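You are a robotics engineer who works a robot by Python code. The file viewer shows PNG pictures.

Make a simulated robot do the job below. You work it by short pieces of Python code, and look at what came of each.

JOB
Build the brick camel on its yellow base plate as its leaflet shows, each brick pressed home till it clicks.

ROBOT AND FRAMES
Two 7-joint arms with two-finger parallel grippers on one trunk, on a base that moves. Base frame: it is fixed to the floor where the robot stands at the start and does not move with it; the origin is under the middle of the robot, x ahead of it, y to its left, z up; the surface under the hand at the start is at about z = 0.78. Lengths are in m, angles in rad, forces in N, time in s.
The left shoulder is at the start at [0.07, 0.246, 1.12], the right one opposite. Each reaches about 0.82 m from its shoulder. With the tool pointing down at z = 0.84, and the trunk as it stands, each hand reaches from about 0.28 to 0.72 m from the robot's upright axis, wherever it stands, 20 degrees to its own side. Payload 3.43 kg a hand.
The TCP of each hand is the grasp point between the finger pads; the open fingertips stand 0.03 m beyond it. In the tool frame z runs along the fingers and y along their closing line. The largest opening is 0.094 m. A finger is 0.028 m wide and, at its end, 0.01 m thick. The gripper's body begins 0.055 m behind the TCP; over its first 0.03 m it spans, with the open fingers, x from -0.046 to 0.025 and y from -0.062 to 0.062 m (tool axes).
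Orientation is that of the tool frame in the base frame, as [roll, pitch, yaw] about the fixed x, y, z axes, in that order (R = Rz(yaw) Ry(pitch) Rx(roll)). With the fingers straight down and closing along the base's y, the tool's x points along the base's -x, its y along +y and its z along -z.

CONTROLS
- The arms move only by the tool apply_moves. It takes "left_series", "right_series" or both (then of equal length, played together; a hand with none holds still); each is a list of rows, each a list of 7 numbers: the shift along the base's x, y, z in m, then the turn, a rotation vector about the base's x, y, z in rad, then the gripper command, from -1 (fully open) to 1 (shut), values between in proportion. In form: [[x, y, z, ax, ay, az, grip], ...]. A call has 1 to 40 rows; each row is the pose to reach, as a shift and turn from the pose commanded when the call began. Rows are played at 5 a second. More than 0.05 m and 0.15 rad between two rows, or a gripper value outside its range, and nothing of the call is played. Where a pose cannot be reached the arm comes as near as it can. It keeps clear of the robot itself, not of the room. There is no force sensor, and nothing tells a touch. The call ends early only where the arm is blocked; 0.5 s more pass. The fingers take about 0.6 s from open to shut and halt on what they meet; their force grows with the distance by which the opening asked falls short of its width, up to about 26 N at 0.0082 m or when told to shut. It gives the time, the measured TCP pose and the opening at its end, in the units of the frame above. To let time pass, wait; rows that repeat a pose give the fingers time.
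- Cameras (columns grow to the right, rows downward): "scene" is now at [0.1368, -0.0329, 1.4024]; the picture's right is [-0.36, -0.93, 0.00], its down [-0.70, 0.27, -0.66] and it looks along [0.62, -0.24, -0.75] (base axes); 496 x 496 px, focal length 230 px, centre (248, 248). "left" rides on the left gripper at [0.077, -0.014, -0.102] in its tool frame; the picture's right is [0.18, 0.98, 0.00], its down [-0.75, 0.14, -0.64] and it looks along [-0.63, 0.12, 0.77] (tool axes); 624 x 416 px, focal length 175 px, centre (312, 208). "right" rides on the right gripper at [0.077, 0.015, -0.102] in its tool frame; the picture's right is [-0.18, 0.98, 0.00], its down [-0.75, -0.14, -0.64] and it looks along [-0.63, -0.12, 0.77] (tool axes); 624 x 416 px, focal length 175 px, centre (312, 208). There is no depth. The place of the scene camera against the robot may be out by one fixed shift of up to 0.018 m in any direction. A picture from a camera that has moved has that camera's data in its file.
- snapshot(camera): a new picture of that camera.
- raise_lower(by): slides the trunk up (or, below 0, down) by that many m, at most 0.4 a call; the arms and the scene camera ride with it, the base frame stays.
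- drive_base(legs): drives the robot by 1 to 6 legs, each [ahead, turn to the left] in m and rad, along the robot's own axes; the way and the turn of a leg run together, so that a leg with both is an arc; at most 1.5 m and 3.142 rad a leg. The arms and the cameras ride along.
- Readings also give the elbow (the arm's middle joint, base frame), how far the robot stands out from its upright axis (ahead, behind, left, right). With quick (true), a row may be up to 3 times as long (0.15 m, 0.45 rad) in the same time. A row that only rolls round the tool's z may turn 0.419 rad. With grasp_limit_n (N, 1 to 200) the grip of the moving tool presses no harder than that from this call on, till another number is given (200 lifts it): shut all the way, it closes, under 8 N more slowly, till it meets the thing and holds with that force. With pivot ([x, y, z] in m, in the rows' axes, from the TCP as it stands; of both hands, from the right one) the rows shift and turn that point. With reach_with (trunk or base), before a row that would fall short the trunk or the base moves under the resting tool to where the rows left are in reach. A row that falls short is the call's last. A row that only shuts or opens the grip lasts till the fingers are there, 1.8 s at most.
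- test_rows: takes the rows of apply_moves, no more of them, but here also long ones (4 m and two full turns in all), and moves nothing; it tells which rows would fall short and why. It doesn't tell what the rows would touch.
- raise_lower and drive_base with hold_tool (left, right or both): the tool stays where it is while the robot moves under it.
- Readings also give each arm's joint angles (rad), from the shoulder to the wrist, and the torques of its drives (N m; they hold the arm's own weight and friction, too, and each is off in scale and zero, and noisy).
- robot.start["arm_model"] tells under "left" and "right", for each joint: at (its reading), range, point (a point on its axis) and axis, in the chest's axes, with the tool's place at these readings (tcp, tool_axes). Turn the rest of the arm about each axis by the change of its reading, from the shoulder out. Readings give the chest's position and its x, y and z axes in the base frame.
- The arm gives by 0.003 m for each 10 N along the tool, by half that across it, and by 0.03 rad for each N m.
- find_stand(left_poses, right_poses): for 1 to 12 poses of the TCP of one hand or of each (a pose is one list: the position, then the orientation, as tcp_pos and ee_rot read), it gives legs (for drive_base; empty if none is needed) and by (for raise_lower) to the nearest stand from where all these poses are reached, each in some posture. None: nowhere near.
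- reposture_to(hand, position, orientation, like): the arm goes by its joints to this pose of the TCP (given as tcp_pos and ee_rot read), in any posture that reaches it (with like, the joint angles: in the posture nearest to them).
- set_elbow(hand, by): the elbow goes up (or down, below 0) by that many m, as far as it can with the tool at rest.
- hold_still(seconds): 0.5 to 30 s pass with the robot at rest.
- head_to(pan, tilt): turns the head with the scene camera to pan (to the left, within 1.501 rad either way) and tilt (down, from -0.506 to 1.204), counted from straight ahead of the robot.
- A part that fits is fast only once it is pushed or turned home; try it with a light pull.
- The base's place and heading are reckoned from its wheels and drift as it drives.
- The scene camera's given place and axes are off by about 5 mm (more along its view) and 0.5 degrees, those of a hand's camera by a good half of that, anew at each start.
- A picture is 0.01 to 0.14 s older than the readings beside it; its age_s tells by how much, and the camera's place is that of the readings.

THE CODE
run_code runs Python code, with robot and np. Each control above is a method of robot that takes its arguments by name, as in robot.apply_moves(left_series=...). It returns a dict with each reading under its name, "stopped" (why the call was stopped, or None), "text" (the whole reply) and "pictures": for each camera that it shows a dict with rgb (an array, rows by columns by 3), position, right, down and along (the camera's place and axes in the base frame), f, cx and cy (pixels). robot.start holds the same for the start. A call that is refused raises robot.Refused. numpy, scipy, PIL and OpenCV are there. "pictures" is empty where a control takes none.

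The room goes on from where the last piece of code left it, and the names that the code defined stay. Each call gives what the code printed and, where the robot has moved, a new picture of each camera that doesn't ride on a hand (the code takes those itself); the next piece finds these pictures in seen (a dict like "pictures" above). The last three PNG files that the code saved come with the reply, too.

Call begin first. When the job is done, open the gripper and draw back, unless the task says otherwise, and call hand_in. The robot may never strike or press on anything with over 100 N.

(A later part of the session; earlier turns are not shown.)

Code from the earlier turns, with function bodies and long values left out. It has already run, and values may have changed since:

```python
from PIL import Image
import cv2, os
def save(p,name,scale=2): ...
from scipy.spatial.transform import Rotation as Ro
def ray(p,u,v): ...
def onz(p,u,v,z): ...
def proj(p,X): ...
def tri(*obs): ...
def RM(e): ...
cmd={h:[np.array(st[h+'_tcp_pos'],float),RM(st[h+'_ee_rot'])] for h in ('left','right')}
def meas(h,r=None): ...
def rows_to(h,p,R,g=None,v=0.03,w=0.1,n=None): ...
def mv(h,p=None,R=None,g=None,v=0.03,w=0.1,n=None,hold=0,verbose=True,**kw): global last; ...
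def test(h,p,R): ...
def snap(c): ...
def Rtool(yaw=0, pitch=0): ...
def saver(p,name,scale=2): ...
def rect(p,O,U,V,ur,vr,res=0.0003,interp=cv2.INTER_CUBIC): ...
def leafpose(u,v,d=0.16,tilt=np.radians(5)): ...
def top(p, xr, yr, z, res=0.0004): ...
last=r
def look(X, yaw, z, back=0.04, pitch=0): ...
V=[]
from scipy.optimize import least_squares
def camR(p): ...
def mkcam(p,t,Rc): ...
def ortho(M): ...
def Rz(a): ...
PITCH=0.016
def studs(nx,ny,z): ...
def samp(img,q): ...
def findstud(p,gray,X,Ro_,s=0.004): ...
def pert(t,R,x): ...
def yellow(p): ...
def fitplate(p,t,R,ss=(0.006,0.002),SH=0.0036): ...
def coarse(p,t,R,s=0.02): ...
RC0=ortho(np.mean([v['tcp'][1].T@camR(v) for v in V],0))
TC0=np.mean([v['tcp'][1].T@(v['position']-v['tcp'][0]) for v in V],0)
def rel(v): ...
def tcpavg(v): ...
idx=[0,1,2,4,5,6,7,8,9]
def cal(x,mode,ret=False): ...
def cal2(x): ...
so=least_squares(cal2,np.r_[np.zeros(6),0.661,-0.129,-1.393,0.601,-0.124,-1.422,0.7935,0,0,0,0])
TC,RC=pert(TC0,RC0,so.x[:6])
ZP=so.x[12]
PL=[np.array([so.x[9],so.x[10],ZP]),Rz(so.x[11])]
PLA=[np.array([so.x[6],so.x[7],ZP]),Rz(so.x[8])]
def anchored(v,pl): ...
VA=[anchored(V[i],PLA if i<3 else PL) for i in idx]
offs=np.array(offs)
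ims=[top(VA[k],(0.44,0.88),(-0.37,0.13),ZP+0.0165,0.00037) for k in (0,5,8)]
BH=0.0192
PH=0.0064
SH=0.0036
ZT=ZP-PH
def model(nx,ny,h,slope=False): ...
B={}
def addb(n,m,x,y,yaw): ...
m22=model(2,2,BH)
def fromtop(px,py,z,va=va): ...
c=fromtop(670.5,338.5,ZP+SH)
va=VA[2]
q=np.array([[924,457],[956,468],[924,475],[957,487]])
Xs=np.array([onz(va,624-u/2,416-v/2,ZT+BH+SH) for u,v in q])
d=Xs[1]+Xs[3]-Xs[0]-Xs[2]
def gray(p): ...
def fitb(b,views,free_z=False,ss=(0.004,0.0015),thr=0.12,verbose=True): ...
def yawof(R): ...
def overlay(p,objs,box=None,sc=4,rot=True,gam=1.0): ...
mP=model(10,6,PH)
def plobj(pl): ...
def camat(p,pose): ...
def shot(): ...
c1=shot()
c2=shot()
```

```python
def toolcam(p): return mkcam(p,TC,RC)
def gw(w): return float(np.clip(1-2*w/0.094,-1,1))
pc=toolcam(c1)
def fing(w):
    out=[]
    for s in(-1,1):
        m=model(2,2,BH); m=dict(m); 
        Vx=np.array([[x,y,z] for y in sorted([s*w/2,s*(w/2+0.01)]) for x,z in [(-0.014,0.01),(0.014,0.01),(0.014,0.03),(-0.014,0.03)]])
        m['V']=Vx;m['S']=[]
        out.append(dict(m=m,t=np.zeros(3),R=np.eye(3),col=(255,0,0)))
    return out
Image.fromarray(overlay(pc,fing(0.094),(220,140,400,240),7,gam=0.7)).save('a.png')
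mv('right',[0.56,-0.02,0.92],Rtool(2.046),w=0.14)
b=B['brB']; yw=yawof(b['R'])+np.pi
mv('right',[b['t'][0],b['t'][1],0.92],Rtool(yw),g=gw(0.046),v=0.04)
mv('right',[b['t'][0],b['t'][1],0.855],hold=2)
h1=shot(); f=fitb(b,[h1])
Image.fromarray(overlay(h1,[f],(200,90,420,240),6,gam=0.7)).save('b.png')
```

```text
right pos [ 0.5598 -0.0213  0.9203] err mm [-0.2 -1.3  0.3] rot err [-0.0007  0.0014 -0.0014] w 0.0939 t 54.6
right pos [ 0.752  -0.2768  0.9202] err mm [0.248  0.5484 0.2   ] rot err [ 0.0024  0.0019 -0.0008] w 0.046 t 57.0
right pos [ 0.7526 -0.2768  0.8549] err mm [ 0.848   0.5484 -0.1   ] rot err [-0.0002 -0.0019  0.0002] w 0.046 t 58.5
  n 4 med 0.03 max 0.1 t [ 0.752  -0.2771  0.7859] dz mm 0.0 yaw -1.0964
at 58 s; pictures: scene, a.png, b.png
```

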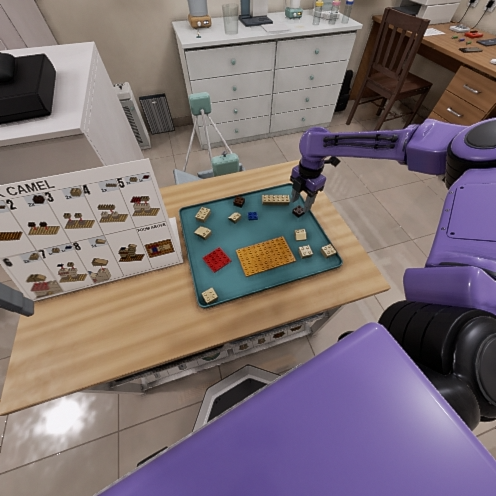

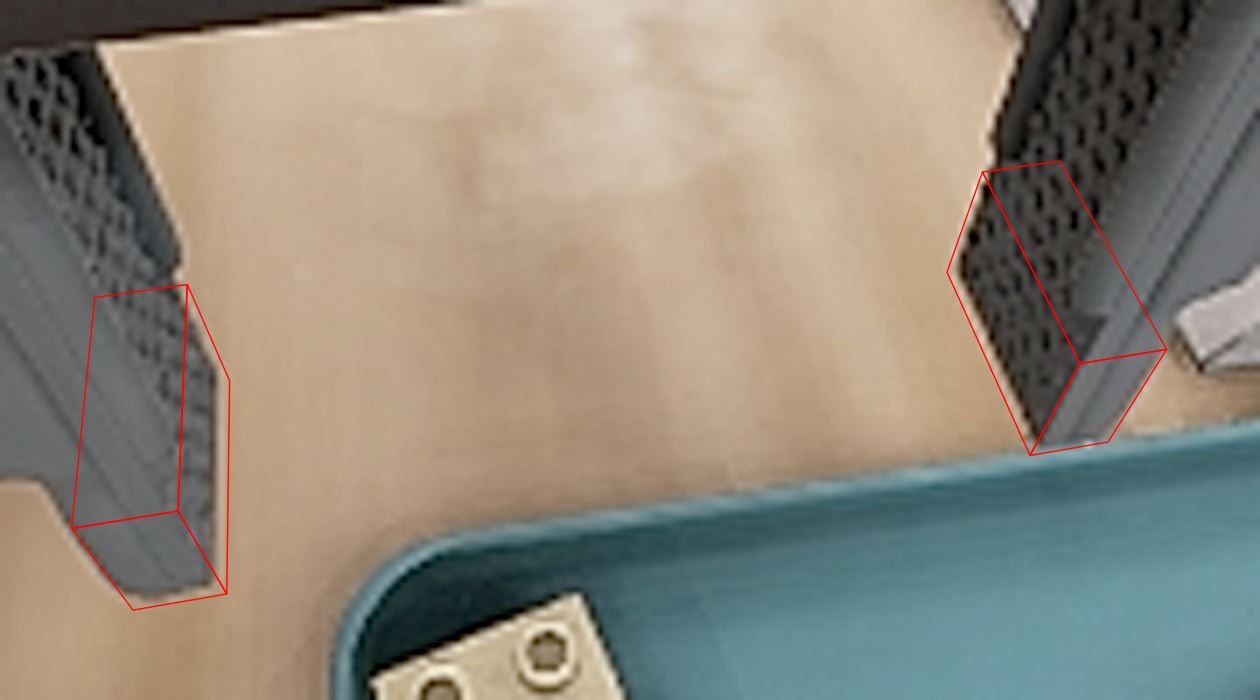

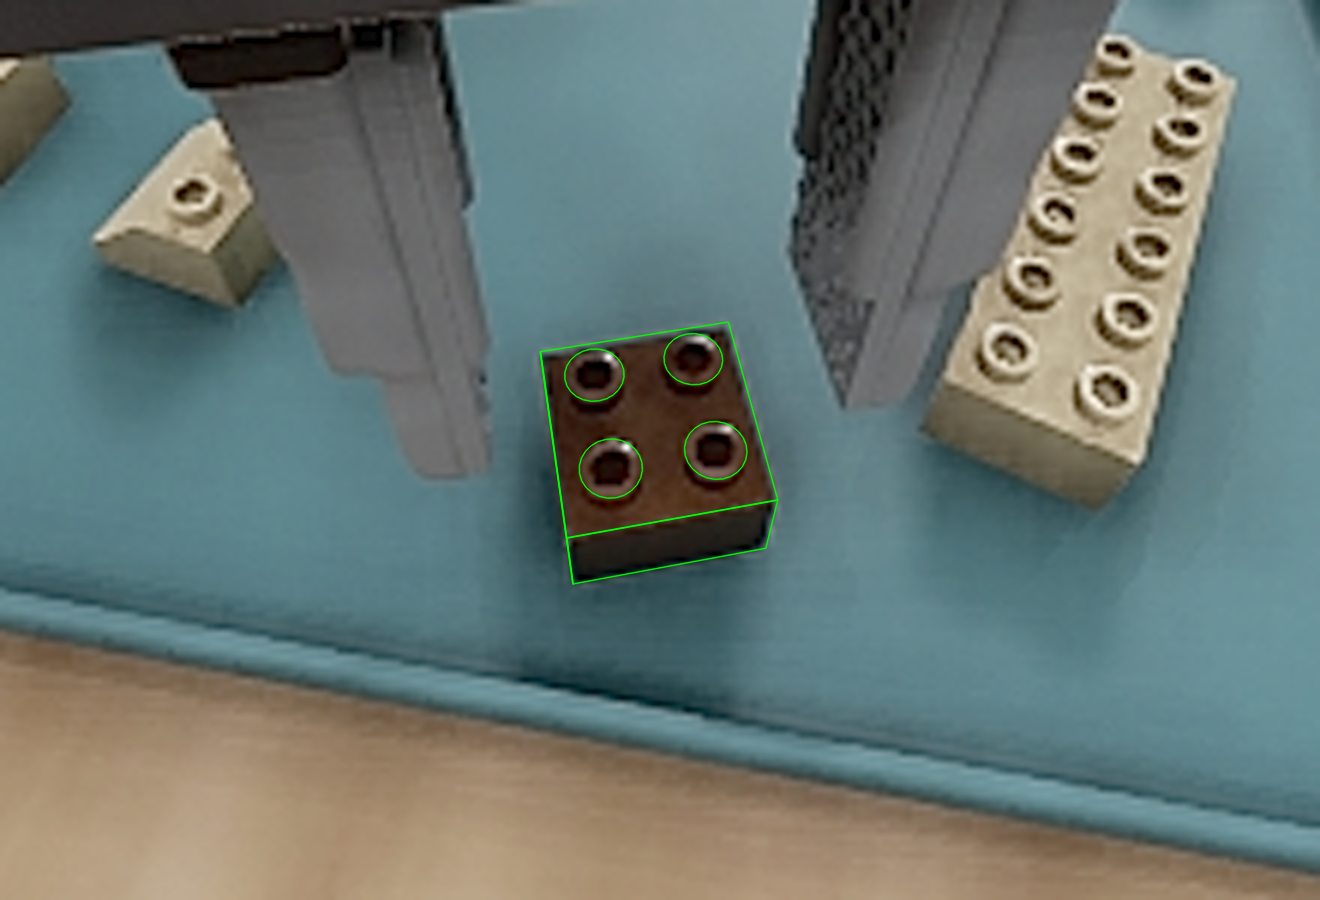

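```python
def totool(b,pose): return dict(m=b['m'],t=pose[1].T@(b['t']-pose[0]),R=pose[1].T@b['R'])
def toworld(b,pose): return dict(m=b['m'],t=pose[0]+pose[1]@b['t'],R=pose[1]@b['R'])
def boxaround(p,b,m=35):
    q=proj(p,b['t']+b['m']['V']@b['R'].T); return (q[:,0].min()-m,q[:,1].min()-m,q[:,0].max()+m,q[:,1].max()+m)
B['brB']=f
mv('right',[f['t'][0],f['t'][1],ZT+0.0065+0.03],v=0.012,hold=2)
h2=shot(); f=fitb(f,[h2])
mv('right',g=gw(0.036),n=1,hold=1)
mv('right',g=1.0,n=1,hold=3)
h3=shot(); f3=fitb(f,[h3]); H=totool(f3,h3['cmd']); print('in tool',H['t'],Ro.from_matrix(H['R']).as_euler('xyz'))
mv('right',cmd['right'][0]+[0,0,0.04],v=0.015,hold=2)
h4=shot(); f4=fitb(toworld(H,h4['cmd']),[h4]); H4=totool(f4,h4['cmd']); print('in tool',H4['t'],Ro.from_matrix(H4['R']).as_euler('xyz'))
Image.fromarray(np.hstack([overlay(h3,[f3],(260,130,360,230),7,gam=0.7),overlay(h4,[f4],(260,130,360,230),7,gam=0.7)])).save('a.png')
print(last['text'])
```

```text
right pos [ 0.7523 -0.2772  0.8218] err mm [ 0.3489 -0.0618 -0.5964] rot err [-0.0002 -0.0019  0.0002] w 0.046 t 59.5
  n 4 med 0.07 max 0.23 t [ 0.7517 -0.2767  0.7859] dz mm 0.0 yaw -1.0919
right pos [ 0.7524 -0.2773  0.8215] err mm [ 0.4489 -0.1618 -0.8964] rot err [-0.0002 -0.0019  0.0002] w 0.0356 t 60.3
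right pos [ 0.7525 -0.2774  0.8214] err mm [ 0.5489 -0.2618 -0.9964] rot err [-0.0002 -0.0019  0.0002] w 0.0306 t 61.5
  n 4 med 0.1 max 0.42 t [ 0.7514 -0.2765  0.7859] dz mm 0.0 yaw -1.0943
in tool [-0.0008  0.0002  0.0365] [ 3.1416  0.     -0.0009]
right pos [ 0.7515 -0.2782  0.8611] err mm [-0.4511 -1.0618 -1.2964] rot err [-0.0002 -0.0019  0.0002] w 0.0306 t 62.7
  n 4 med 0.11 max 1.18 t [ 0.7513 -0.2765  0.8259] dz mm 0.0 yaw -1.0808
in tool [-0.0009  0.0003  0.0365] [ 3.1416  0.     -0.0144]
time_s: 62.7
left_tcp_pos: [0.4338, 0.3915, 1.0309]
left_ee_rot: [-3.141, -0.003, -2.841]
left_width: 0.0941
left_joint angles: [2.951, -0.258, -0.225, 2.089, 0.663, -1.114, -0.094]
left_joint torques: [10.79, 2.74, -1.39, -6.1, -0.04, 0.15, -0.25]
left_elbow: [0.2053, 0.2141, 1.3939]
right_tcp_pos: [0.7515, -0.2782, 0.8611]
right_ee_rot: [-3.14, -0.001, -1.095]
right_width: 0.0306
right_joint angles: [2.119, 1.042, 0.59, 1.457, -0.845, -1.333, -1.166]
right_joint torques: [18.61, -7.21, 6.96, -4.25, 0.09, -0.05, 0.13]
right_elbow: [0.4672, -0.4027, 1.188]
right joints allow a turn about the tool's z of: [5.236, -1.92]
trunk travel left (down, up): [-0.701, 0.139]
robot x, y, heading: [0.1166, 0.0017, 0.3]
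stands out: [0.584, 0.272, 0.342, 0.561]
chest position: [0.1147, 0.0001, 1.1229]
chest axes: [[0.9546, 0.298, -0.0001], [-0.298, 0.9546, 0.0002], [0.0002, -0.0001, 1.0]]
head pan, tilt: [-0.497, 0.998]
at 63 s; pictures: scene, a.png
```

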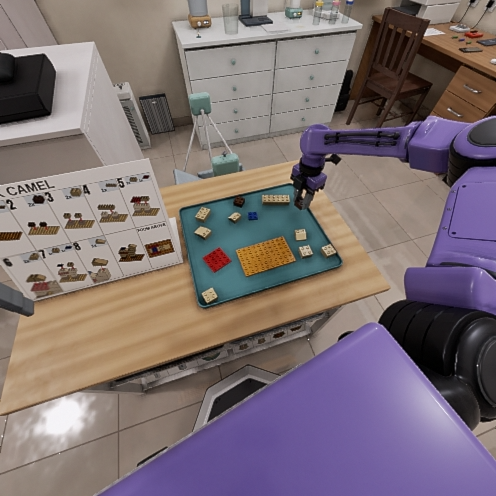

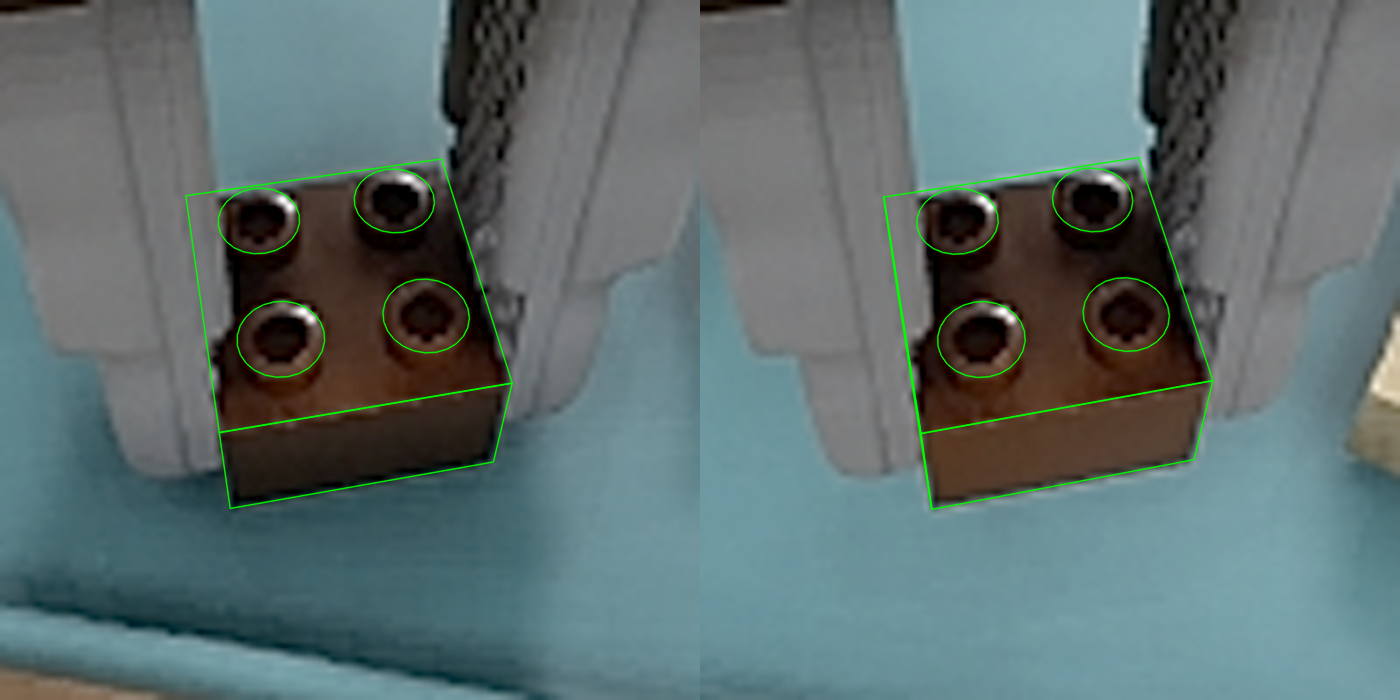

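```python
def edgepts(p,b,step=0.0015):
    Vx=b['m']['V']; W=b['t']+Vx@b['R'].T; E=set()
    for f in b['m']['F']:
        n=np.cross(W[f[1]]-W[f[0]],W[f[2]]-W[f[1]]); n/=np.linalg.norm(n); d=p['position']-W[f[0]]
        if n@d/np.linalg.norm(d)>0.0:
            for i in range(len(f)): E.add(tuple(sorted((f[i],f[(i+1)%len(f)]))))
    P=[];T=[];I=[]
    for i,j in sorted(E):
        Lg=np.linalg.norm(Vx[j]-Vx[i]); d=(Vx[j]-Vx[i])/Lg
        for s in np.arange(0.002,Lg-0.0019,step): P.append(Vx[i]+d*s);T.append(d);I.append((i,j))
    return np.array(P),np.array(T),np.array(I)
def edgeobs(p,b,rng=1.5,thr=12,keep=None):
    P,T,I=edgepts(p,b)
    if keep is not None:
        k=keep(P,T,I); P,T,I=P[k],T[k],I[k]
    W=b['t']+P@b['R'].T; q=proj(p,W); tq=proj(p,W+1e-4*T@b['R'].T)-q; tq/=np.linalg.norm(tq,axis=1)[:,None]; nq=np.c_[-tq[:,1],tq[:,0]]
    s=np.arange(-rng-0.5,rng+0.51,0.125)
    img=p['rgb'].astype(np.float32)
    prof=np.mean([samp(img,q[:,None]+a*tq[:,None]+s[None,:,None]*nq[:,None]) for a in(-1,0,1)],0)
    gr=np.linalg.norm(prof[:,8:]-prof[:,:-8],axis=2); sg=s[4:-4]
    k=gr.argmax(1); ok=(k>0)&(k<len(sg)-1)&(gr.max(1)>thr)&(q[:,0]>3)&(q[:,0]<620)&(q[:,1]>3)&(q[:,1]<412)
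    d=sg[k]
    return P[ok],(q+d[:,None]*nq)[ok],nq[ok],I[ok],d[ok]
# part dimensions: half-length offset, top z, bottom z relative to the studs
def dims(pairs,h):
    ob=[(p,b)+edgeobs(p,b,2.0) for p,b in pairs]
    def fn(x):
        o=[]
        for p,b,P,Q,N,I,d in ob:
            P=P.copy(); a=np.abs(b['m']['V']).max(0)
            for ax in(0,1): P[:,ax]+=np.sign(P[:,ax])*(np.abs(np.abs(P[:,ax])-a[ax])<1e-6)*x[0]
            P[:,2]+=x[1]*P[:,2]/h+x[2]*(1-P[:,2]/h)
            o.append(((proj(p,b['t']+P@b['R'].T)-Q)*N).sum(1))
        return np.concatenate(o)
    so=least_squares(fn,np.zeros(3),loss='cauchy',f_scale=0.2,x_scale=[.001]*3); print(so.x*1000,np.median(np.abs(so.fun)),len(so.fun))
dims([(v,plobj(v['pl'][:2])) for v in V],PH)
for n in ('2x6','tanA','2x3'):
    pairs=[]
    for va in VA:
        q=proj(va,B[n]['t'])
        if 20<q[0]<600 and 20<q[1]<150 and (B[n]['t']-va['position'])@va['along']>0.05:
            f=fitb(B[n],[va],verbose=False)
            if f: pairs.append((va,f))
    print(n,len(pairs)); dims(pairs,BH)
```

```text
[-0.097  -0.8043  5.9472] 0.08066843541261798 3417
2x6 2
[-0.0793 -0.5702 -0.3597] 0.09359912665401698 385
too few studs
tanA 3
[-0.1164 -0.6498 -0.2413] 0.0840996983784518 404
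2x3 2
[-0.0763 -0.6851  0.089 ] 0.09497652804361018 298
at 63 s; pictures: none, as the robot has not moved
```

```python
SH=0.0043; ZP-=0.0007; ZT=ZP-PH; PL[0][2]=ZP
def model(nx,ny,h,slope=False,lip=0.006):
    a=nx*0.008-0.0002;b=ny*0.008-0.0002
    S=studs(nx,ny,h+SH)
    if slope:
        S=S[:ny]; prof=[(-a,0),(a,0),(a,lip),(-a+0.0158,h),(-a,h)]
    else: prof=[(-a,0),(a,0),(a,h),(-a,h)]
    n=len(prof); Vx=np.array([[x,s*b,z] for s in(-1,1) for x,z in prof])
    F=[list(range(n)),list(range(2*n-1,n-1,-1))]+[[i,i+n,(i+1)%n+n,(i+1)%n] for i in range(n)]
    return dict(S=S,V=Vx,F=F,h=h,nx=nx,ny=ny,slope=slope)
for n,b in B.items():
    b['m']=model(b['m']['nx'],b['m']['ny'],b['m']['h'],n in('slA','slB','head')); b['t'][2]=ZT
mP=model(10,6,PH); m22=model(2,2,BH)
def fit2(b,views,dof=(0,1,5),ss=(0.003,0.0015,0.001),keep=None,verbose=True,thr=0.1,wS=2.0):
    t,R=b['t'].copy(),b['R'].copy(); S=b['m']['S']; dof=list(dof)
    for it,s in enumerate(ss):
        ob=[];eo=[]
        for p in views:
            for sx in S:
                f=findstud(p,gray(p),t+R@sx,R,s)
                if f and f[1]>thr: ob.append((p,sx,f[0]))
            if it>0 or len(ob)<2: eo.append((p,)+edgeobs(p,dict(m=b['m'],t=t,R=R),1.5 if it<2 else 1.0,keep=keep))
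        def ap(x):
            y=np.zeros(6); y[dof]=x; return t+R@y[:3],R@Ro.from_rotvec(y[3:]).as_matrix()
        def fn(x,parts=False):
            t2,R2=ap(x); a=np.ravel([proj(p,t2+R2@sx)-u for p,sx,u in ob])
            e=np.concatenate([((proj(p,t2+P@R2.T)-Q)*N).sum(1) for p,P,Q,N,I,d in eo]+[[]])
            if parts: return a,e
            return np.r_[a,a,a,e] 
        so=least_squares(fn,np.zeros(len(dof)),loss='cauchy',f_scale=0.2,x_scale=np.array([.001]*3+[.05]*3)[dof]); a,e=fn(so.x,True); t,R=ap(so.x)
    if verbose: print('  studs',len(a)//2,'med',np.median(np.abs(a)).round(2) if len(a) else None,'edges',len(e),'med',np.median(np.abs(e)).round(2),'t',(t*1000).round(2),'rpy',Ro.from_matrix(R).as_euler('xyz'))
    return dict(m=b['m'],t=t,R=R)
keepY=lambda P,T,I:(np.abs(T[:,1])>0.9)&(np.abs(P[:,1])<np.abs(P[:,1]).max()-0.004)
H=dict(m=m22,t=H['t']+[0,0,0.0007],R=H['R'])
for h in(h3,h4):
    Hn=fit2(H,[toolcam(h)],keep=keepY); fit2(H,[toolcam(h)],dof=(0,1,2,4,5),keep=keepY)
H=Hn
def plate_in(p,pl=None,ss=(0.004,0.0015),mask=None):
    pl=pl or PL
    t,R,K,U,e=fitplate(p,pl[0],pl[1],ss=ss,SH=SH)
    return t,R,len(K),np.median(np.abs(e))
def target(c0,c1,zb,flip=False):
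    # brick pose in plate frame: columns c0..c1, centred on rows 2-3, bottom at zb over the plate's top
    return np.array([((c0+c1)/2-4.5)*PITCH,0,zb]),Rz(np.pi if flip else 0)
def posefor(H,tg,pl,dz=0):
    t=pl[0]+pl[1]@(tg[0]+[0,0,dz]); R=pl[1]@tg[1]
    Rt=R@H['R'].T; return t-Rt@H['t'],Rt
tg=target(1,2,0)
p,R=posefor(H,tg,PL,0.02); print(p,Ro.from_matrix(R).as_euler('xyz'))
mv('right',p+[0,0,0.025],R,v=0.035)
mv('right',p,R,v=0.02,hold=2)
k1=shot(); t,R,n,e=plate_in(k1); print(t,Ro.from_matrix(R).as_euler('xyz'),n,e)
Image.fromarray(overlay(k1,[plobj((t,R)),toworld(H,k1['cmd'])],(220,30,400,230),5,gam=0.8)).save('a.png')
```

```text
studs 4 med 0.09 edges 44 med 0.21 t [-0.78  0.25 37.2 ] rpy [ 3.1416  0.     -0.0093]
  studs 4 med 0.07 edges 42 med 0.13 t [-1.18  0.15 37.64] rpy [-3.1415 -0.0098 -0.0086]
  studs 3 med 0.07 edges 45 med 0.16 t [-0.94  0.23 37.2 ] rpy [ 3.1416  0.     -0.0077]
  studs 3 med 0.08 edges 44 med 0.1 t [-1.38  0.04 38.23] rpy [-3.1415  0.008  -0.0052]
[ 0.5954 -0.0767  0.8488] [ 3.1416  0.     -1.4322]
right pos [ 0.5966 -0.0777  0.8746] err mm [ 1.2309 -1.0043  0.8036] rot err [-0.0042  0.001   0.0032] w 0.0306 t 64.9
right pos [ 0.5957 -0.0767  0.8491] err mm [ 0.3309 -0.0043  0.3036] rot err [-0.0032  0.0012  0.0062] w 0.0306 t 66.0
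[ 0.6017 -0.1229  0.7914] [-0.0021  0.0027 -1.427 ] 41 0.03493621768339494
at 66 s; pictures: scene, a.png
```

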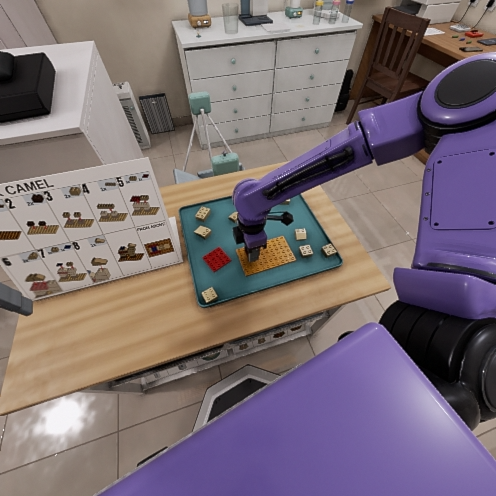

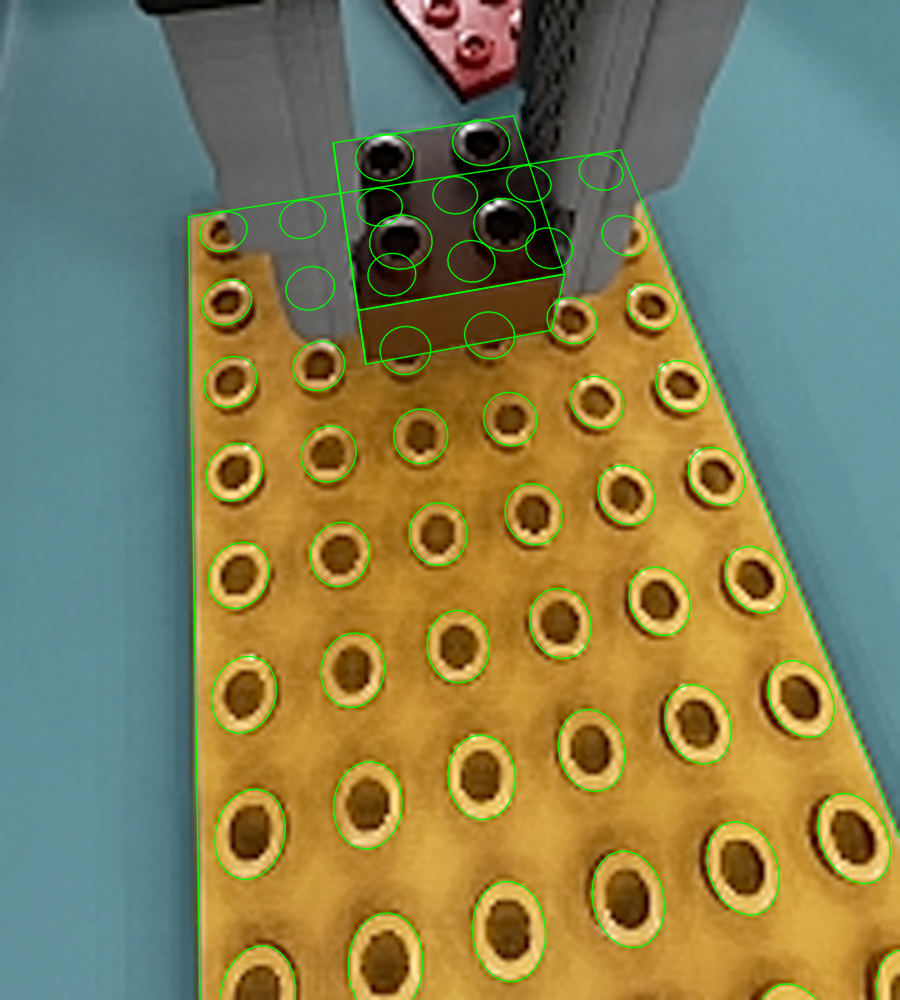

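```python
def state(H,tg,refit=True,pl=None,lab=''):
    k=shot(); t,R,n,e=plate_in(k,pl or PLn)
    Hn=fit2(H,[toolcam(k)],keep=keepY,verbose=False) if refit else H
    W=toworld(H,k['cmd']); Wn=toworld(Hn,k['cmd'])
    d=R.T@(W['t']-t)-tg[0]; rv=Ro.from_matrix(R.T@W['R']@tg[1].T).as_rotvec()
    print(lab,'brick-target mm',(d*1000).round(2),'rot',rv.round(3),'| in-hand shift',((Hn['t']-H['t'])*1000).round(2),'| plate app.',((t-PL[0])*1000).round(2),round(yawof(R),4),'n',n,'e',round(e,2))
    k['pl']=(t,R);k['W']=Wn;k['d']=d;k['rv']=rv
    return k
PLn=[t,R]
def align(H,tg,dz,iters=3,tol=0.0002):
    global PLn
    for i in range(iters):
        p,R=posefor(H,tg,PLn,dz)
        mv('right',p,R,v=0.008,hold=2,verbose=False)
        k=state(H,tg); PLn=list(k['pl'])
        if np.abs(k['d'][:2]).max()<tol and np.abs(k['rv']).max()<0.006: break
    return k
H['R']=Rz(-0.004)@np.diag([1.,-1,-1]); H['t']=np.array([-0.00105,0.0002,0.0373])
k=align(H,tg,0.0065)
Image.fromarray(overlay(k,[plobj(k['pl']),k['W']],(250,110,370,230),7,gam=0.8)).save('a.png')
print(last['right_joint torques'])
```

```text
brick-target mm [-0.23 -0.11  6.95] rot [ 0.003  0.005 -0.002] | in-hand shift [ 0.08 -0.05  0.  ] | plate app. [-0.13  0.18 -0.39] -1.4249 n 35 e 0.03
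 brick-target mm [-0.16 -0.21  5.83] rot [-0.001 -0.003 -0.001] | in-hand shift [ 0.06 -0.04  0.  ] | plate app. [0.18 0.08 0.14] -1.4235 n 35 e 0.05
 brick-target mm [-0.05 -0.13  6.58] rot [-0.001 -0.003 -0.002] | in-hand shift [ 0.07 -0.04  0.  ] | plate app. [ 0.4   0.08 -0.08] -1.4217 n 35 e 0.04
[17.72, -2.9, 5.9, -2.43, 0.05, 0.05, 0.1]
at 68 s; pictures: scene, a.png
```

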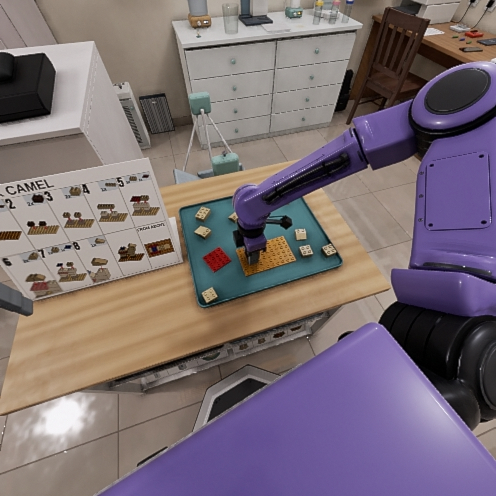

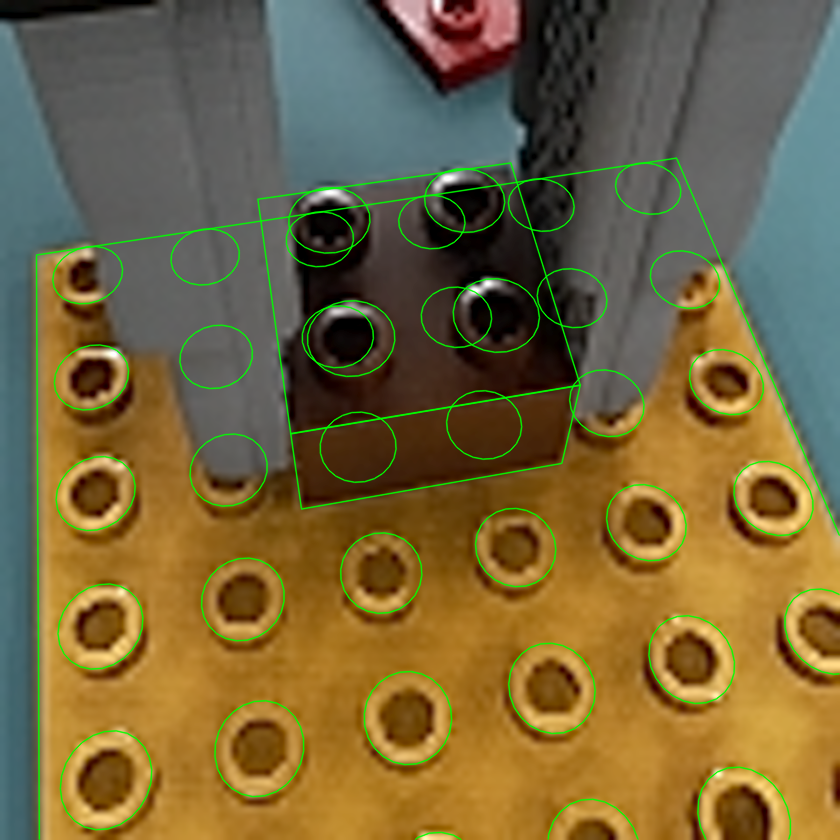

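```python
def press(H,tg,dzs,p0=None):
    base=cmd['right'][0].copy() if p0 is None else p0
    z0=posefor(H,tg,PLn,0)[0][2]
    out=[]
    for dz in dzs:
        r=mv('right',[base[0],base[1],z0+dz],v=0.003,hold=1,verbose=False)
        k=state(H,tg,lab='cmd %.1f'%(dz*1000)); print('     torques',r['right_joint torques'],'w',r['right_width'],'z read',round((r['right_tcp_pos'][2]-z0)*1000,1)); out.append(k)
        if r['stopped']: break
    return out
ks=press(H,tg,[0.004,0.002,0.0,-0.002,-0.004])
k=ks[-1]
Image.fromarray(np.hstack([overlay(k,[],(250,110,370,230),6,gam=0.8) for k in (ks[0],ks[-1])])).save('a.png')
```

```text
cmd 4.0 brick-target mm [-0.1   0.11  4.62] rot [-0.001 -0.002 -0.002] | in-hand shift [ 0.08 -0.04  0.  ] | plate app. [ 0.2  -0.01 -0.68] -1.4213 n 35 e 0.04
     torques [16.38, -3.91, 5.72, -2.59, -0.06, 0.15, 0.11] w 0.0306 z read 4.4
cmd 2.0 brick-target mm [-0.45  0.06  3.02] rot [-0.001 -0.002  0.001] | in-hand shift [ 0.06 -0.04  0.  ] | plate app. [ 0.16 -0.37 -1.07] -1.4242 n 34 e 0.04
     torques [15.92, -3.65, 5.87, -2.84, 0.01, 0.13, 0.09] w 0.0306 z read 2.6
cmd 0.0 brick-target mm [-0.46  0.07  2.65] rot [-0.    -0.003  0.001] | in-hand shift [ 0.07 -0.03  0.  ] | plate app. [ 0.14 -0.38 -2.73] -1.4245 n 34 e 0.04
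     torques [13.28, -3.82, 4.81, -1.93, 0.04, 0.39, 0.17] w 0.0306 z read 2.2
cmd -2.0 brick-target mm [-0.47  0.07  2.28] rot [ 0.002 -0.003  0.001] | in-hand shift [ 0.07 -0.04  0.  ] | plate app. [ 0.15 -0.39 -4.38] -1.4243 n 34 e 0.04
     torques [12.6, -4.0, 4.72, -1.58, 0.13, 0.34, 0.18] w 0.0306 z read 0.8
cmd -4.0 brick-target mm [-0.47  0.1  -0.36] rot [ 0.002 -0.002  0.001] | in-hand shift [ 0.03 -0.08  0.  ] | plate app. [ 0.14 -0.4  -3.67] -1.4242 n 33 e 0.03
     torques [13.87, -3.09, 4.67, -1.7, -0.01, 0.46, 0.21] w 0.0306 z read -1.0
at 71 s; pictures: scene, a.png
```

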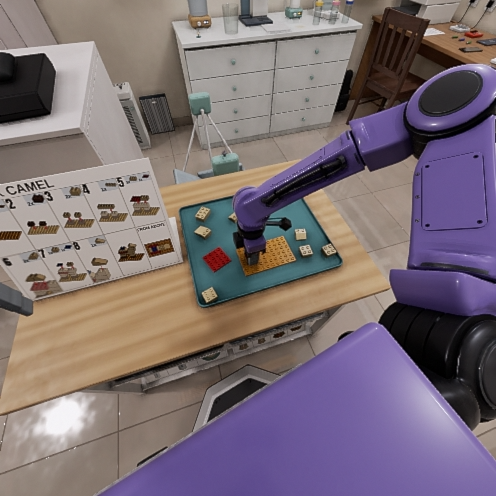

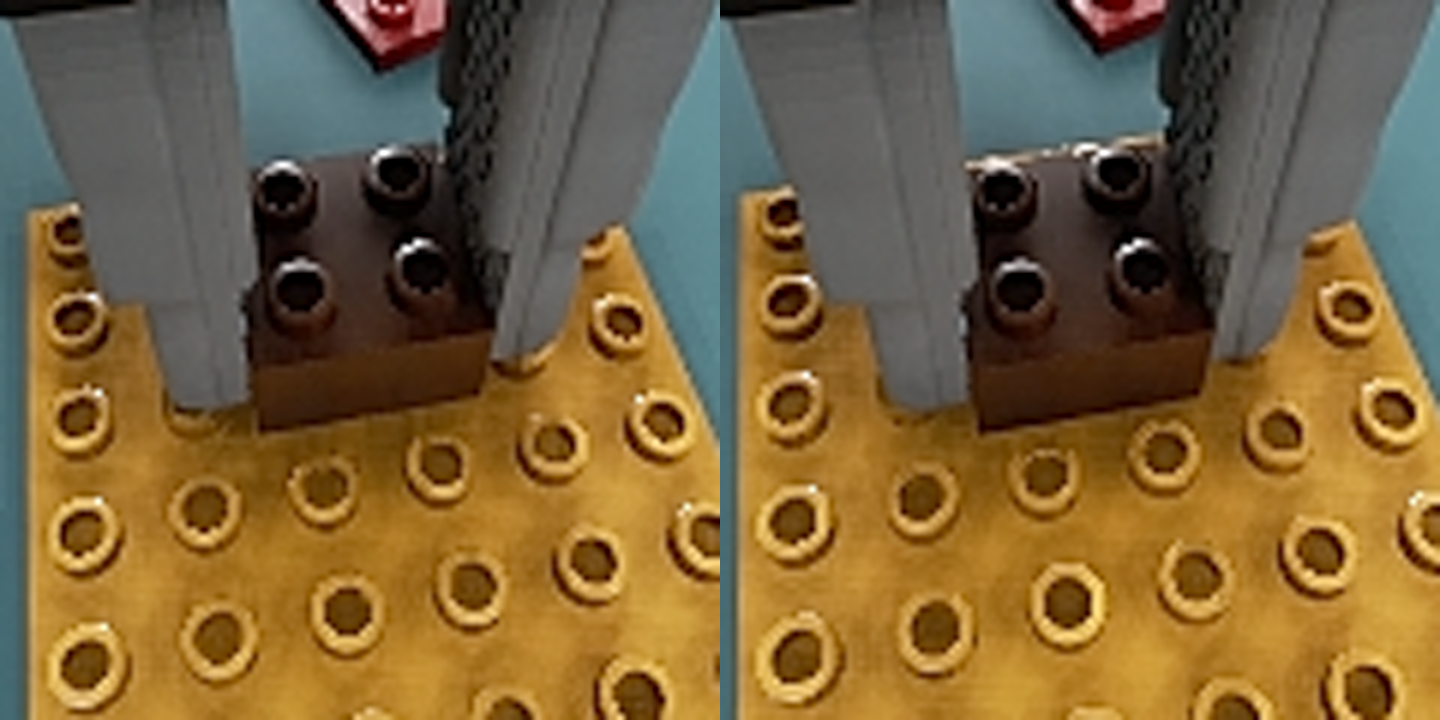

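```python
ks=press(H,tg,[-0.007,-0.0005])
def release(w=0.044,up=0.04):
    mv('right',g=gw(w),n=1,hold=2,verbose=False)
    mv('right',cmd['right'][0]+[0,0,0.012],v=0.006,verbose=False)
    mv('right',cmd['right'][0]+[0,0,up-0.012],v=0.02,hold=2)
release()
built={}
def inplate(b,pl): return dict(m=b['m'],t=pl[0]+pl[1]@b['t'],R=pl[1]@b['R'])
built['brB']=dict(m=m22,t=tg[0],R=tg[1])
def check(name,box=(220,60,400,230),sc=6,fn='a.png',dof=(0,1,5)):
    global PLn
    k=shot(); t,R,n,e=plate_in(k,PLn); PLn=[t,R]; k['pl']=(t,R)
    b=inplate(built[name],PLn); f=fit2(b,[k],dof=dof,verbose=False)
    print('plate',((t-PL[0])*1000).round(2),yawof(R).round(4),n,e.round(2),'|',name,'off mm',(R.T@(f['t']-b['t'])*1000).round(2),Ro.from_matrix(b['R'].T@f['R']).as_rotvec().round(3))
    if fn: Image.fromarray(overlay(k,[b],box,sc,gam=0.8)).save(fn)
    return k
k=check('brB')
```

```text
cmd -7.0 brick-target mm [-0.47  0.1  -0.39] rot [ 0.002 -0.003  0.001] | in-hand shift [ 0.05 -0.07  0.  ] | plate app. [ 0.14 -0.4  -6.67] -1.4243 n 33 e 0.03
     torques [9.64, -4.02, 4.07, -1.27, 0.27, 0.55, 0.14] w 0.0306 z read -1.1
cmd -0.5 brick-target mm [-0.46  0.1  -0.36] rot [ 0.002 -0.002  0.001] | in-hand shift [ 0.04 -0.07  0.  ] | plate app. [ 0.14 -0.4  -0.18] -1.4244 n 33 e 0.03
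     torques [17.42, -3.79, 5.42, -2.46, 0.13, 0.06, 0.16] w 0.0306 z read -1.0
right pos [ 0.5956 -0.0777  0.8673] err mm [-0.0684 -0.9659 -1.1838] rot err [-0.0032 -0.0038 -0.0035] w 0.0435 t 75.6
plate [-0.51  0.11 -0.34] -1.425 43 0.03 | brB off mm [-0.21 -0.05  0.  ] [ 0.    -0.     0.001]
at 76 s; pictures: scene, a.png
```

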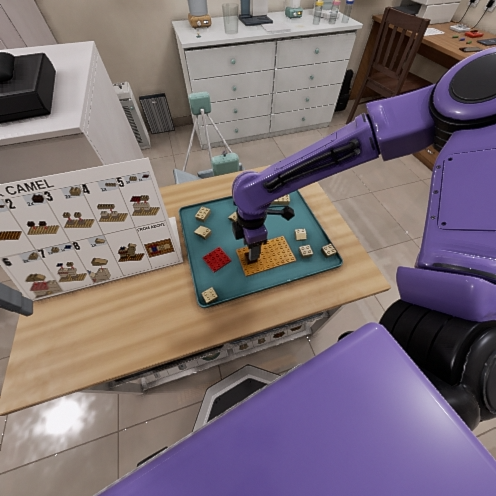

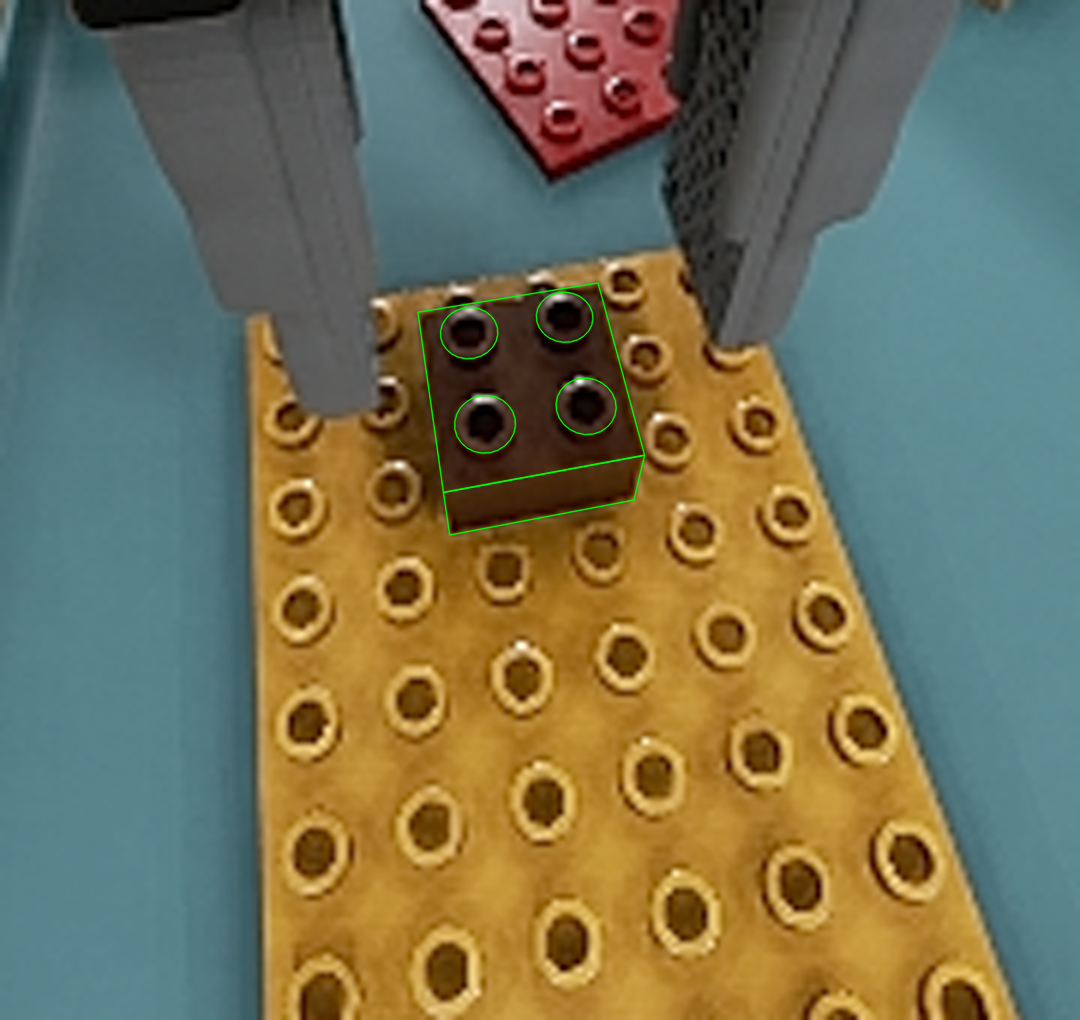

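```python
ZS=0.93
def goto(xy,yaw,z,g=None,zs=None):
    zs=zs or ZS
    p=cmd['right'][0]
    if p[2]<zs-0.002: mv('right',[p[0],p[1],zs],v=0.03,verbose=False)
    y0=yawof(cmd['right'][1]@np.diag([-1.,1,-1])); y0=(y0+1.2)%(2*np.pi)-1.2
    if abs(yaw-y0)>2.5: mv('right',[(p[0]+xy[0])/2,(p[1]+xy[1])/2,zs],Rtool((yaw+y0)/2),g=g,v=0.04,w=0.14,verbose=False)
    mv('right',[xy[0],xy[1],zs],Rtool(yaw),g=g,v=0.04,w=0.14,verbose=False)
    return mv('right',[xy[0],xy[1],z],v=0.025,hold=2)
def hover(name,yaw,w=0.046,z=0.855,off=0.0,zs=None):
    b=B[name]
    c=b['t']+b['R'][:,0]*off
    goto(c[:2],yaw,z,g=gw(w),zs=zs)
    h=shot(); f=fit2(b,[h],ss=(0.005,0.0015,0.001)); print('moved mm',((f['t']-b['t'])*1000).round(2)); B[name]=f
    return h
def footprint(h,name,yaw,w,z,off=0):
    b=B[name]; c=b['t']+b['R'][:,0]*off; r=0.06; res=0.0002
    im=top(h,(c[0]-r,c[0]+r),(c[1]-r,c[1]+r),z,res).copy(); R=Rtool(yaw)
    for s in(-1,1):
        P=np.array([[x,s*y,0] for x,y in[(-.014,w/2),(.014,w/2),(.014,w/2+.011),(-.014,w/2+.011)]])@R.T
        cv2.polylines(im,[np.c_[(r-P[:,1])/res,(r-P[:,0])/res].round().astype(np.int32)],True,(255,0,0),1,cv2.LINE_AA)
    return im
yw=yawof(B['brA']['R'])+np.pi
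test('right',[0.836,-0.082,0.83],Rtool(yw))
h=hover('brA',yw,0.040)
Image.fromarray(np.hstack([footprint(h,'brA',yw,0.04,0.796),footprint(VA[2],'brA',yw,0.04,0.796)])).save('b.png')
Image.fromarray(overlay(h,[B['brA']],(200,70,420,230),6,gam=0.8)).save('a.png')
```

```text
every row is in reach
right pos [ 0.8365 -0.0819  0.8544] err mm [ 0.3566 -0.1808 -0.6   ] rot err [ 0.0033  0.0002 -0.0029] w 0.0405 t 79.9
  studs 4 med 0.09 edges 145 med 0.13 t [837.23 -81.28 785.2 ] rpy [ 0.      0.     -0.5872]
moved mm [1.08 0.44 0.  ]
at 80 s; pictures: scene, b.png, a.png
```

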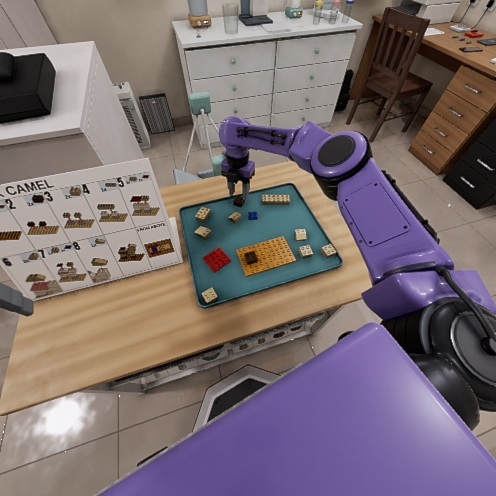

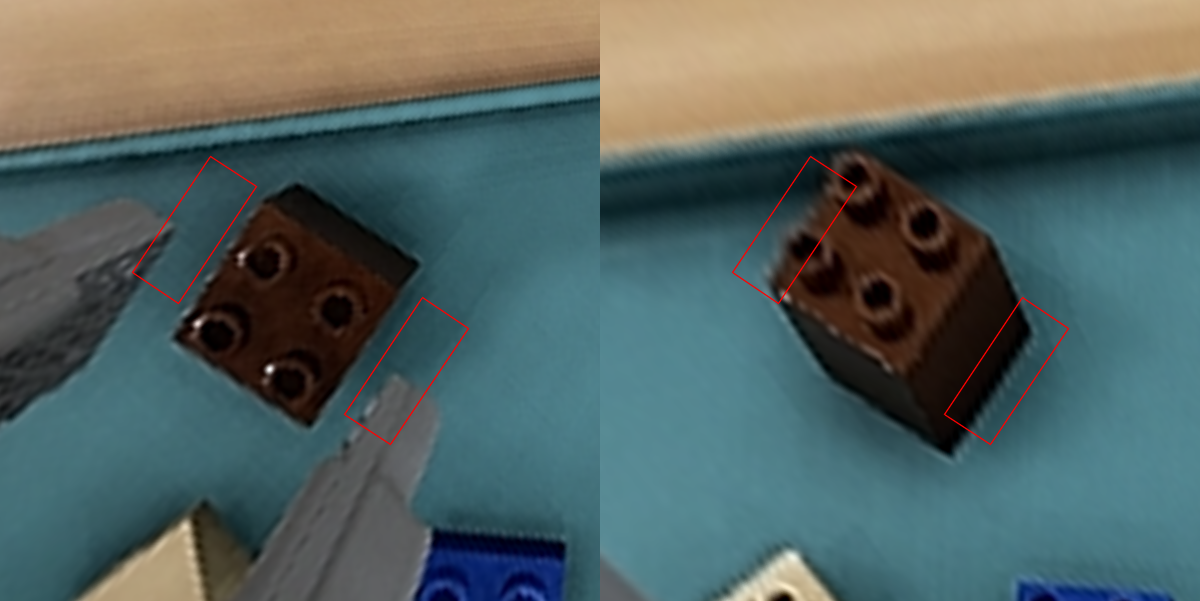

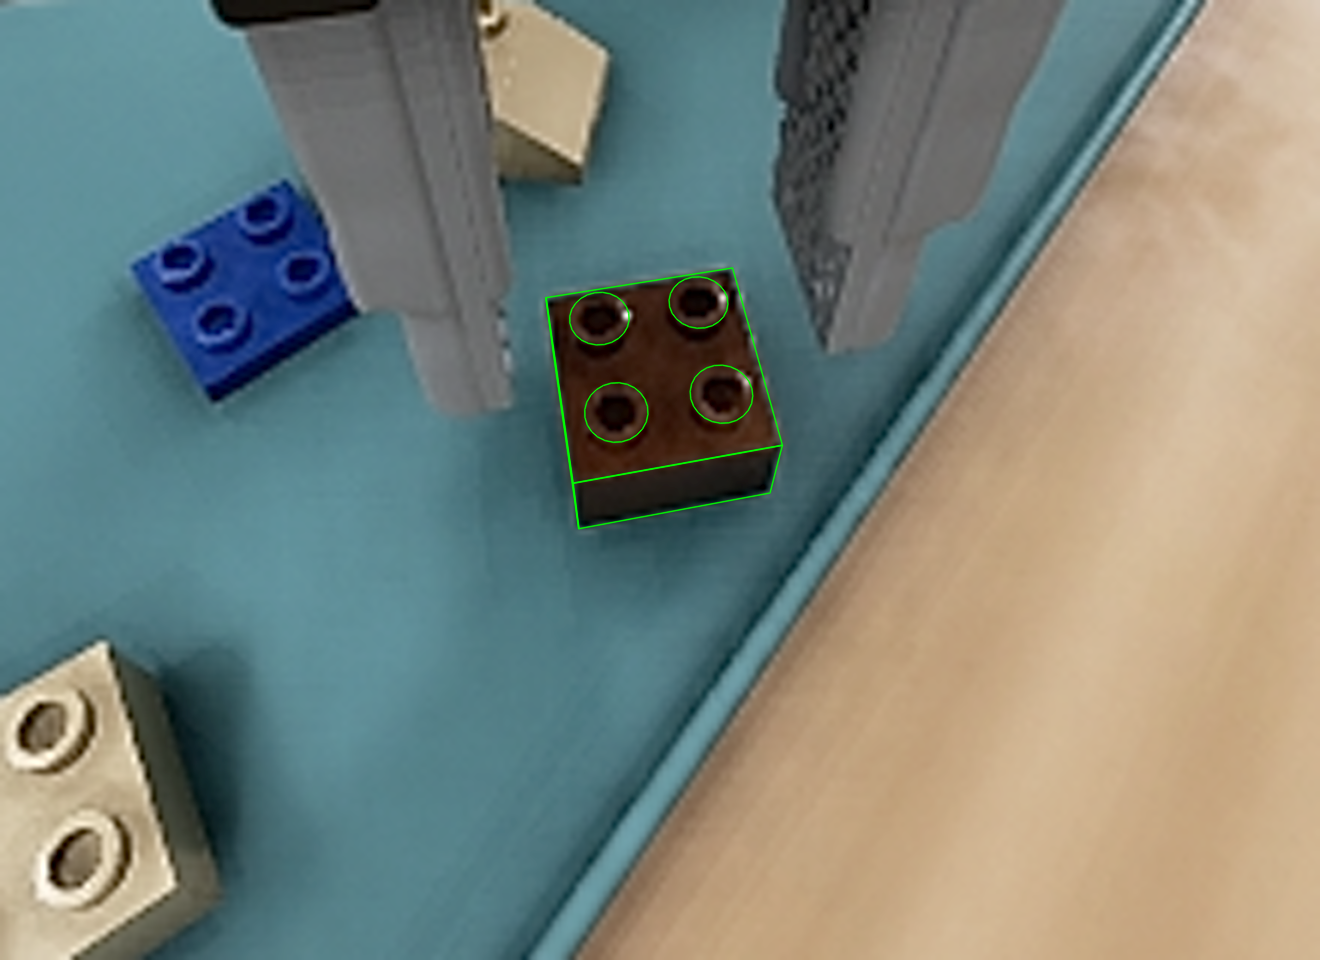

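```python
def toolyaw(b,yaw):
    a=yawof(b['R']); k=np.round((yaw-a)/(np.pi/2)); return a+k*np.pi/2
def curyaw(): return (yawof(cmd['right'][1]@np.diag([-1.,1,-1]))+1.2)%(2*np.pi)-1.2
def shift_shallow(name,to,newyaw=None,tipz=0.7982,w=0.040,lift=0.004):
    b=B[name]; yw=toolyaw(b,curyaw())
    mv('right',[b['t'][0],b['t'][1],tipz+0.03],Rtool(yw),v=0.012,hold=2)
    mv('right',g=gw(0.035),n=1,hold=1,verbose=False); mv('right',g=gw(0.026),n=1,hold=3)
    mv('right',[b['t'][0],b['t'][1],tipz+0.03+lift],v=0.004,verbose=False)
    y2=yw if newyaw is None else newyaw
    mv('right',[to[0],to[1],tipz+0.03+lift],Rtool(y2),v=0.01,w=0.1,verbose=False)
    mv('right',[to[0],to[1],tipz+0.03-0.0003],v=0.002,hold=2,verbose=False)
    mv('right',g=gw(w),n=1,hold=2)
    b['t']=np.array([to[0],to[1],ZT]); b['R']=Rz(y2-yw)@b['R']
    h=shot(); B[name]=fit2(b,[h],keep=keepY if abs(np.sin(yawof(b['R'])-y2))<0.5 else None); return h
def grasp(name,tip=0.007,off=0.0,wpre=None,lift=0.045):
    b=B[name]; yw=toolyaw(b,curyaw()); c=b['t']+b['R'][:,0]*off
    if not b['m']['slope'] and b['m']['nx']==b['m']['ny']: b['R']=Rz(yw+np.pi)
    elif not b['m']['slope'] and np.cos(yawof(b['R'])-yw)>0: b['R']=Rz(np.pi)@b['R']
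    z=ZT+tip+0.03
    mv('right',[c[0],c[1],cmd['right'][0][2]],Rtool(yw),v=0.012,verbose=False)
    mv('right',[c[0],c[1],z],v=0.01,hold=2)
    h2=shot(); f=fit2(b,[h2],keep=keepY)
    wb=b['m']['ny']*0.016
    if last['right_width']>wb+0.008: mv('right',g=gw(wb+0.003),n=1,hold=1,verbose=False)
    mv('right',g=gw(wb-0.004),n=1,hold=1,verbose=False)
    mv('right',g=1.0,n=1,hold=2)
    h3=shot(); H3=fit2(totool(f,h3['cmd']),[toolcam(h3)],keep=keepY)
    mv('right',cmd['right'][0]+[0,0,0.012],v=0.006,verbose=False)
    mv('right',cmd['right'][0]+[0,0,lift-0.012],v=0.015,hold=2)
    h4=shot(); H4=fit2(H3,[toolcam(h4)],keep=keepY); H5=fit2(H4,[toolcam(h4)],keep=keepY,dof=(0,1,2,4,5))
    bx=boxaround(toolcam(h4),H4,22); sc=int(min(700/(bx[2]-bx[0]),900/(bx[3]-bx[1])))
    Image.fromarray(np.hstack([overlay(toolcam(h3),[H3],bx,sc,gam=0.8),overlay(toolcam(h4),[H4],bx,sc,gam=0.8)])).save('g.png')
    return H4,H5
h=shift_shallow('brA',[0.825,-0.083])
H,H5=grasp('brA')
```

```text
right pos [ 0.837  -0.0814  0.8282] err mm [-0.226  -0.1182  0.    ] rot err [ 0.0038  0.0011 -0.0018] w 0.0405 t 81.1
right pos [ 0.8375 -0.0815  0.8282] err mm [ 0.274  -0.2182  0.    ] rot err [ 0.0052  0.0013 -0.0018] w 0.0307 t 83.0
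right pos [ 0.826  -0.083   0.8276] err mm [ 1.   0.  -0.3] rot err [ 0.0033  0.0002 -0.0018] w 0.0398 t 86.7
  studs 3 med 0.13 edges 35 med 0.14 t [824.04 -82.45 785.2 ] rpy [ 0.      0.     -0.6063]
right pos [ 0.8249 -0.0832  0.8218] err mm [ 0.8578 -0.7474 -0.3964] rot err [ 0.005   0.0026 -0.0017] w 0.0398 t 87.9
  studs 4 med 0.1 edges 42 med 0.13 t [823.45 -81.88 785.2 ] rpy [ 0.      0.     -0.6075]
right pos [ 0.8253 -0.083   0.8222] err mm [ 1.2578 -0.5474  0.0036] rot err [ 0.005   0.0026 -0.0017] w 0.0306 t 89.7
  studs 3 med 0.11 edges 42 med 0.23 t [-0.56  0.06 37.  ] rpy [3.1416 0.     0.0084]
right pos [ 0.8247 -0.0836  0.8682] err mm [ 0.6578 -1.1474  1.0036] rot err [ 0.005   0.0026 -0.0017] w 0.0306 t 91.9
  studs 2 med 0.05 edges 48 med 0.13 t [-0.58  0.19 37.  ] rpy [ 3.1416  0.     -0.0035]
  studs 3 med 0.16 edges 30 med 0.12 t [-2.58 -0.13 37.59] rpy [ 3.1409 -0.0576  0.0131]
at 92 s; pictures: scene, g.png
```

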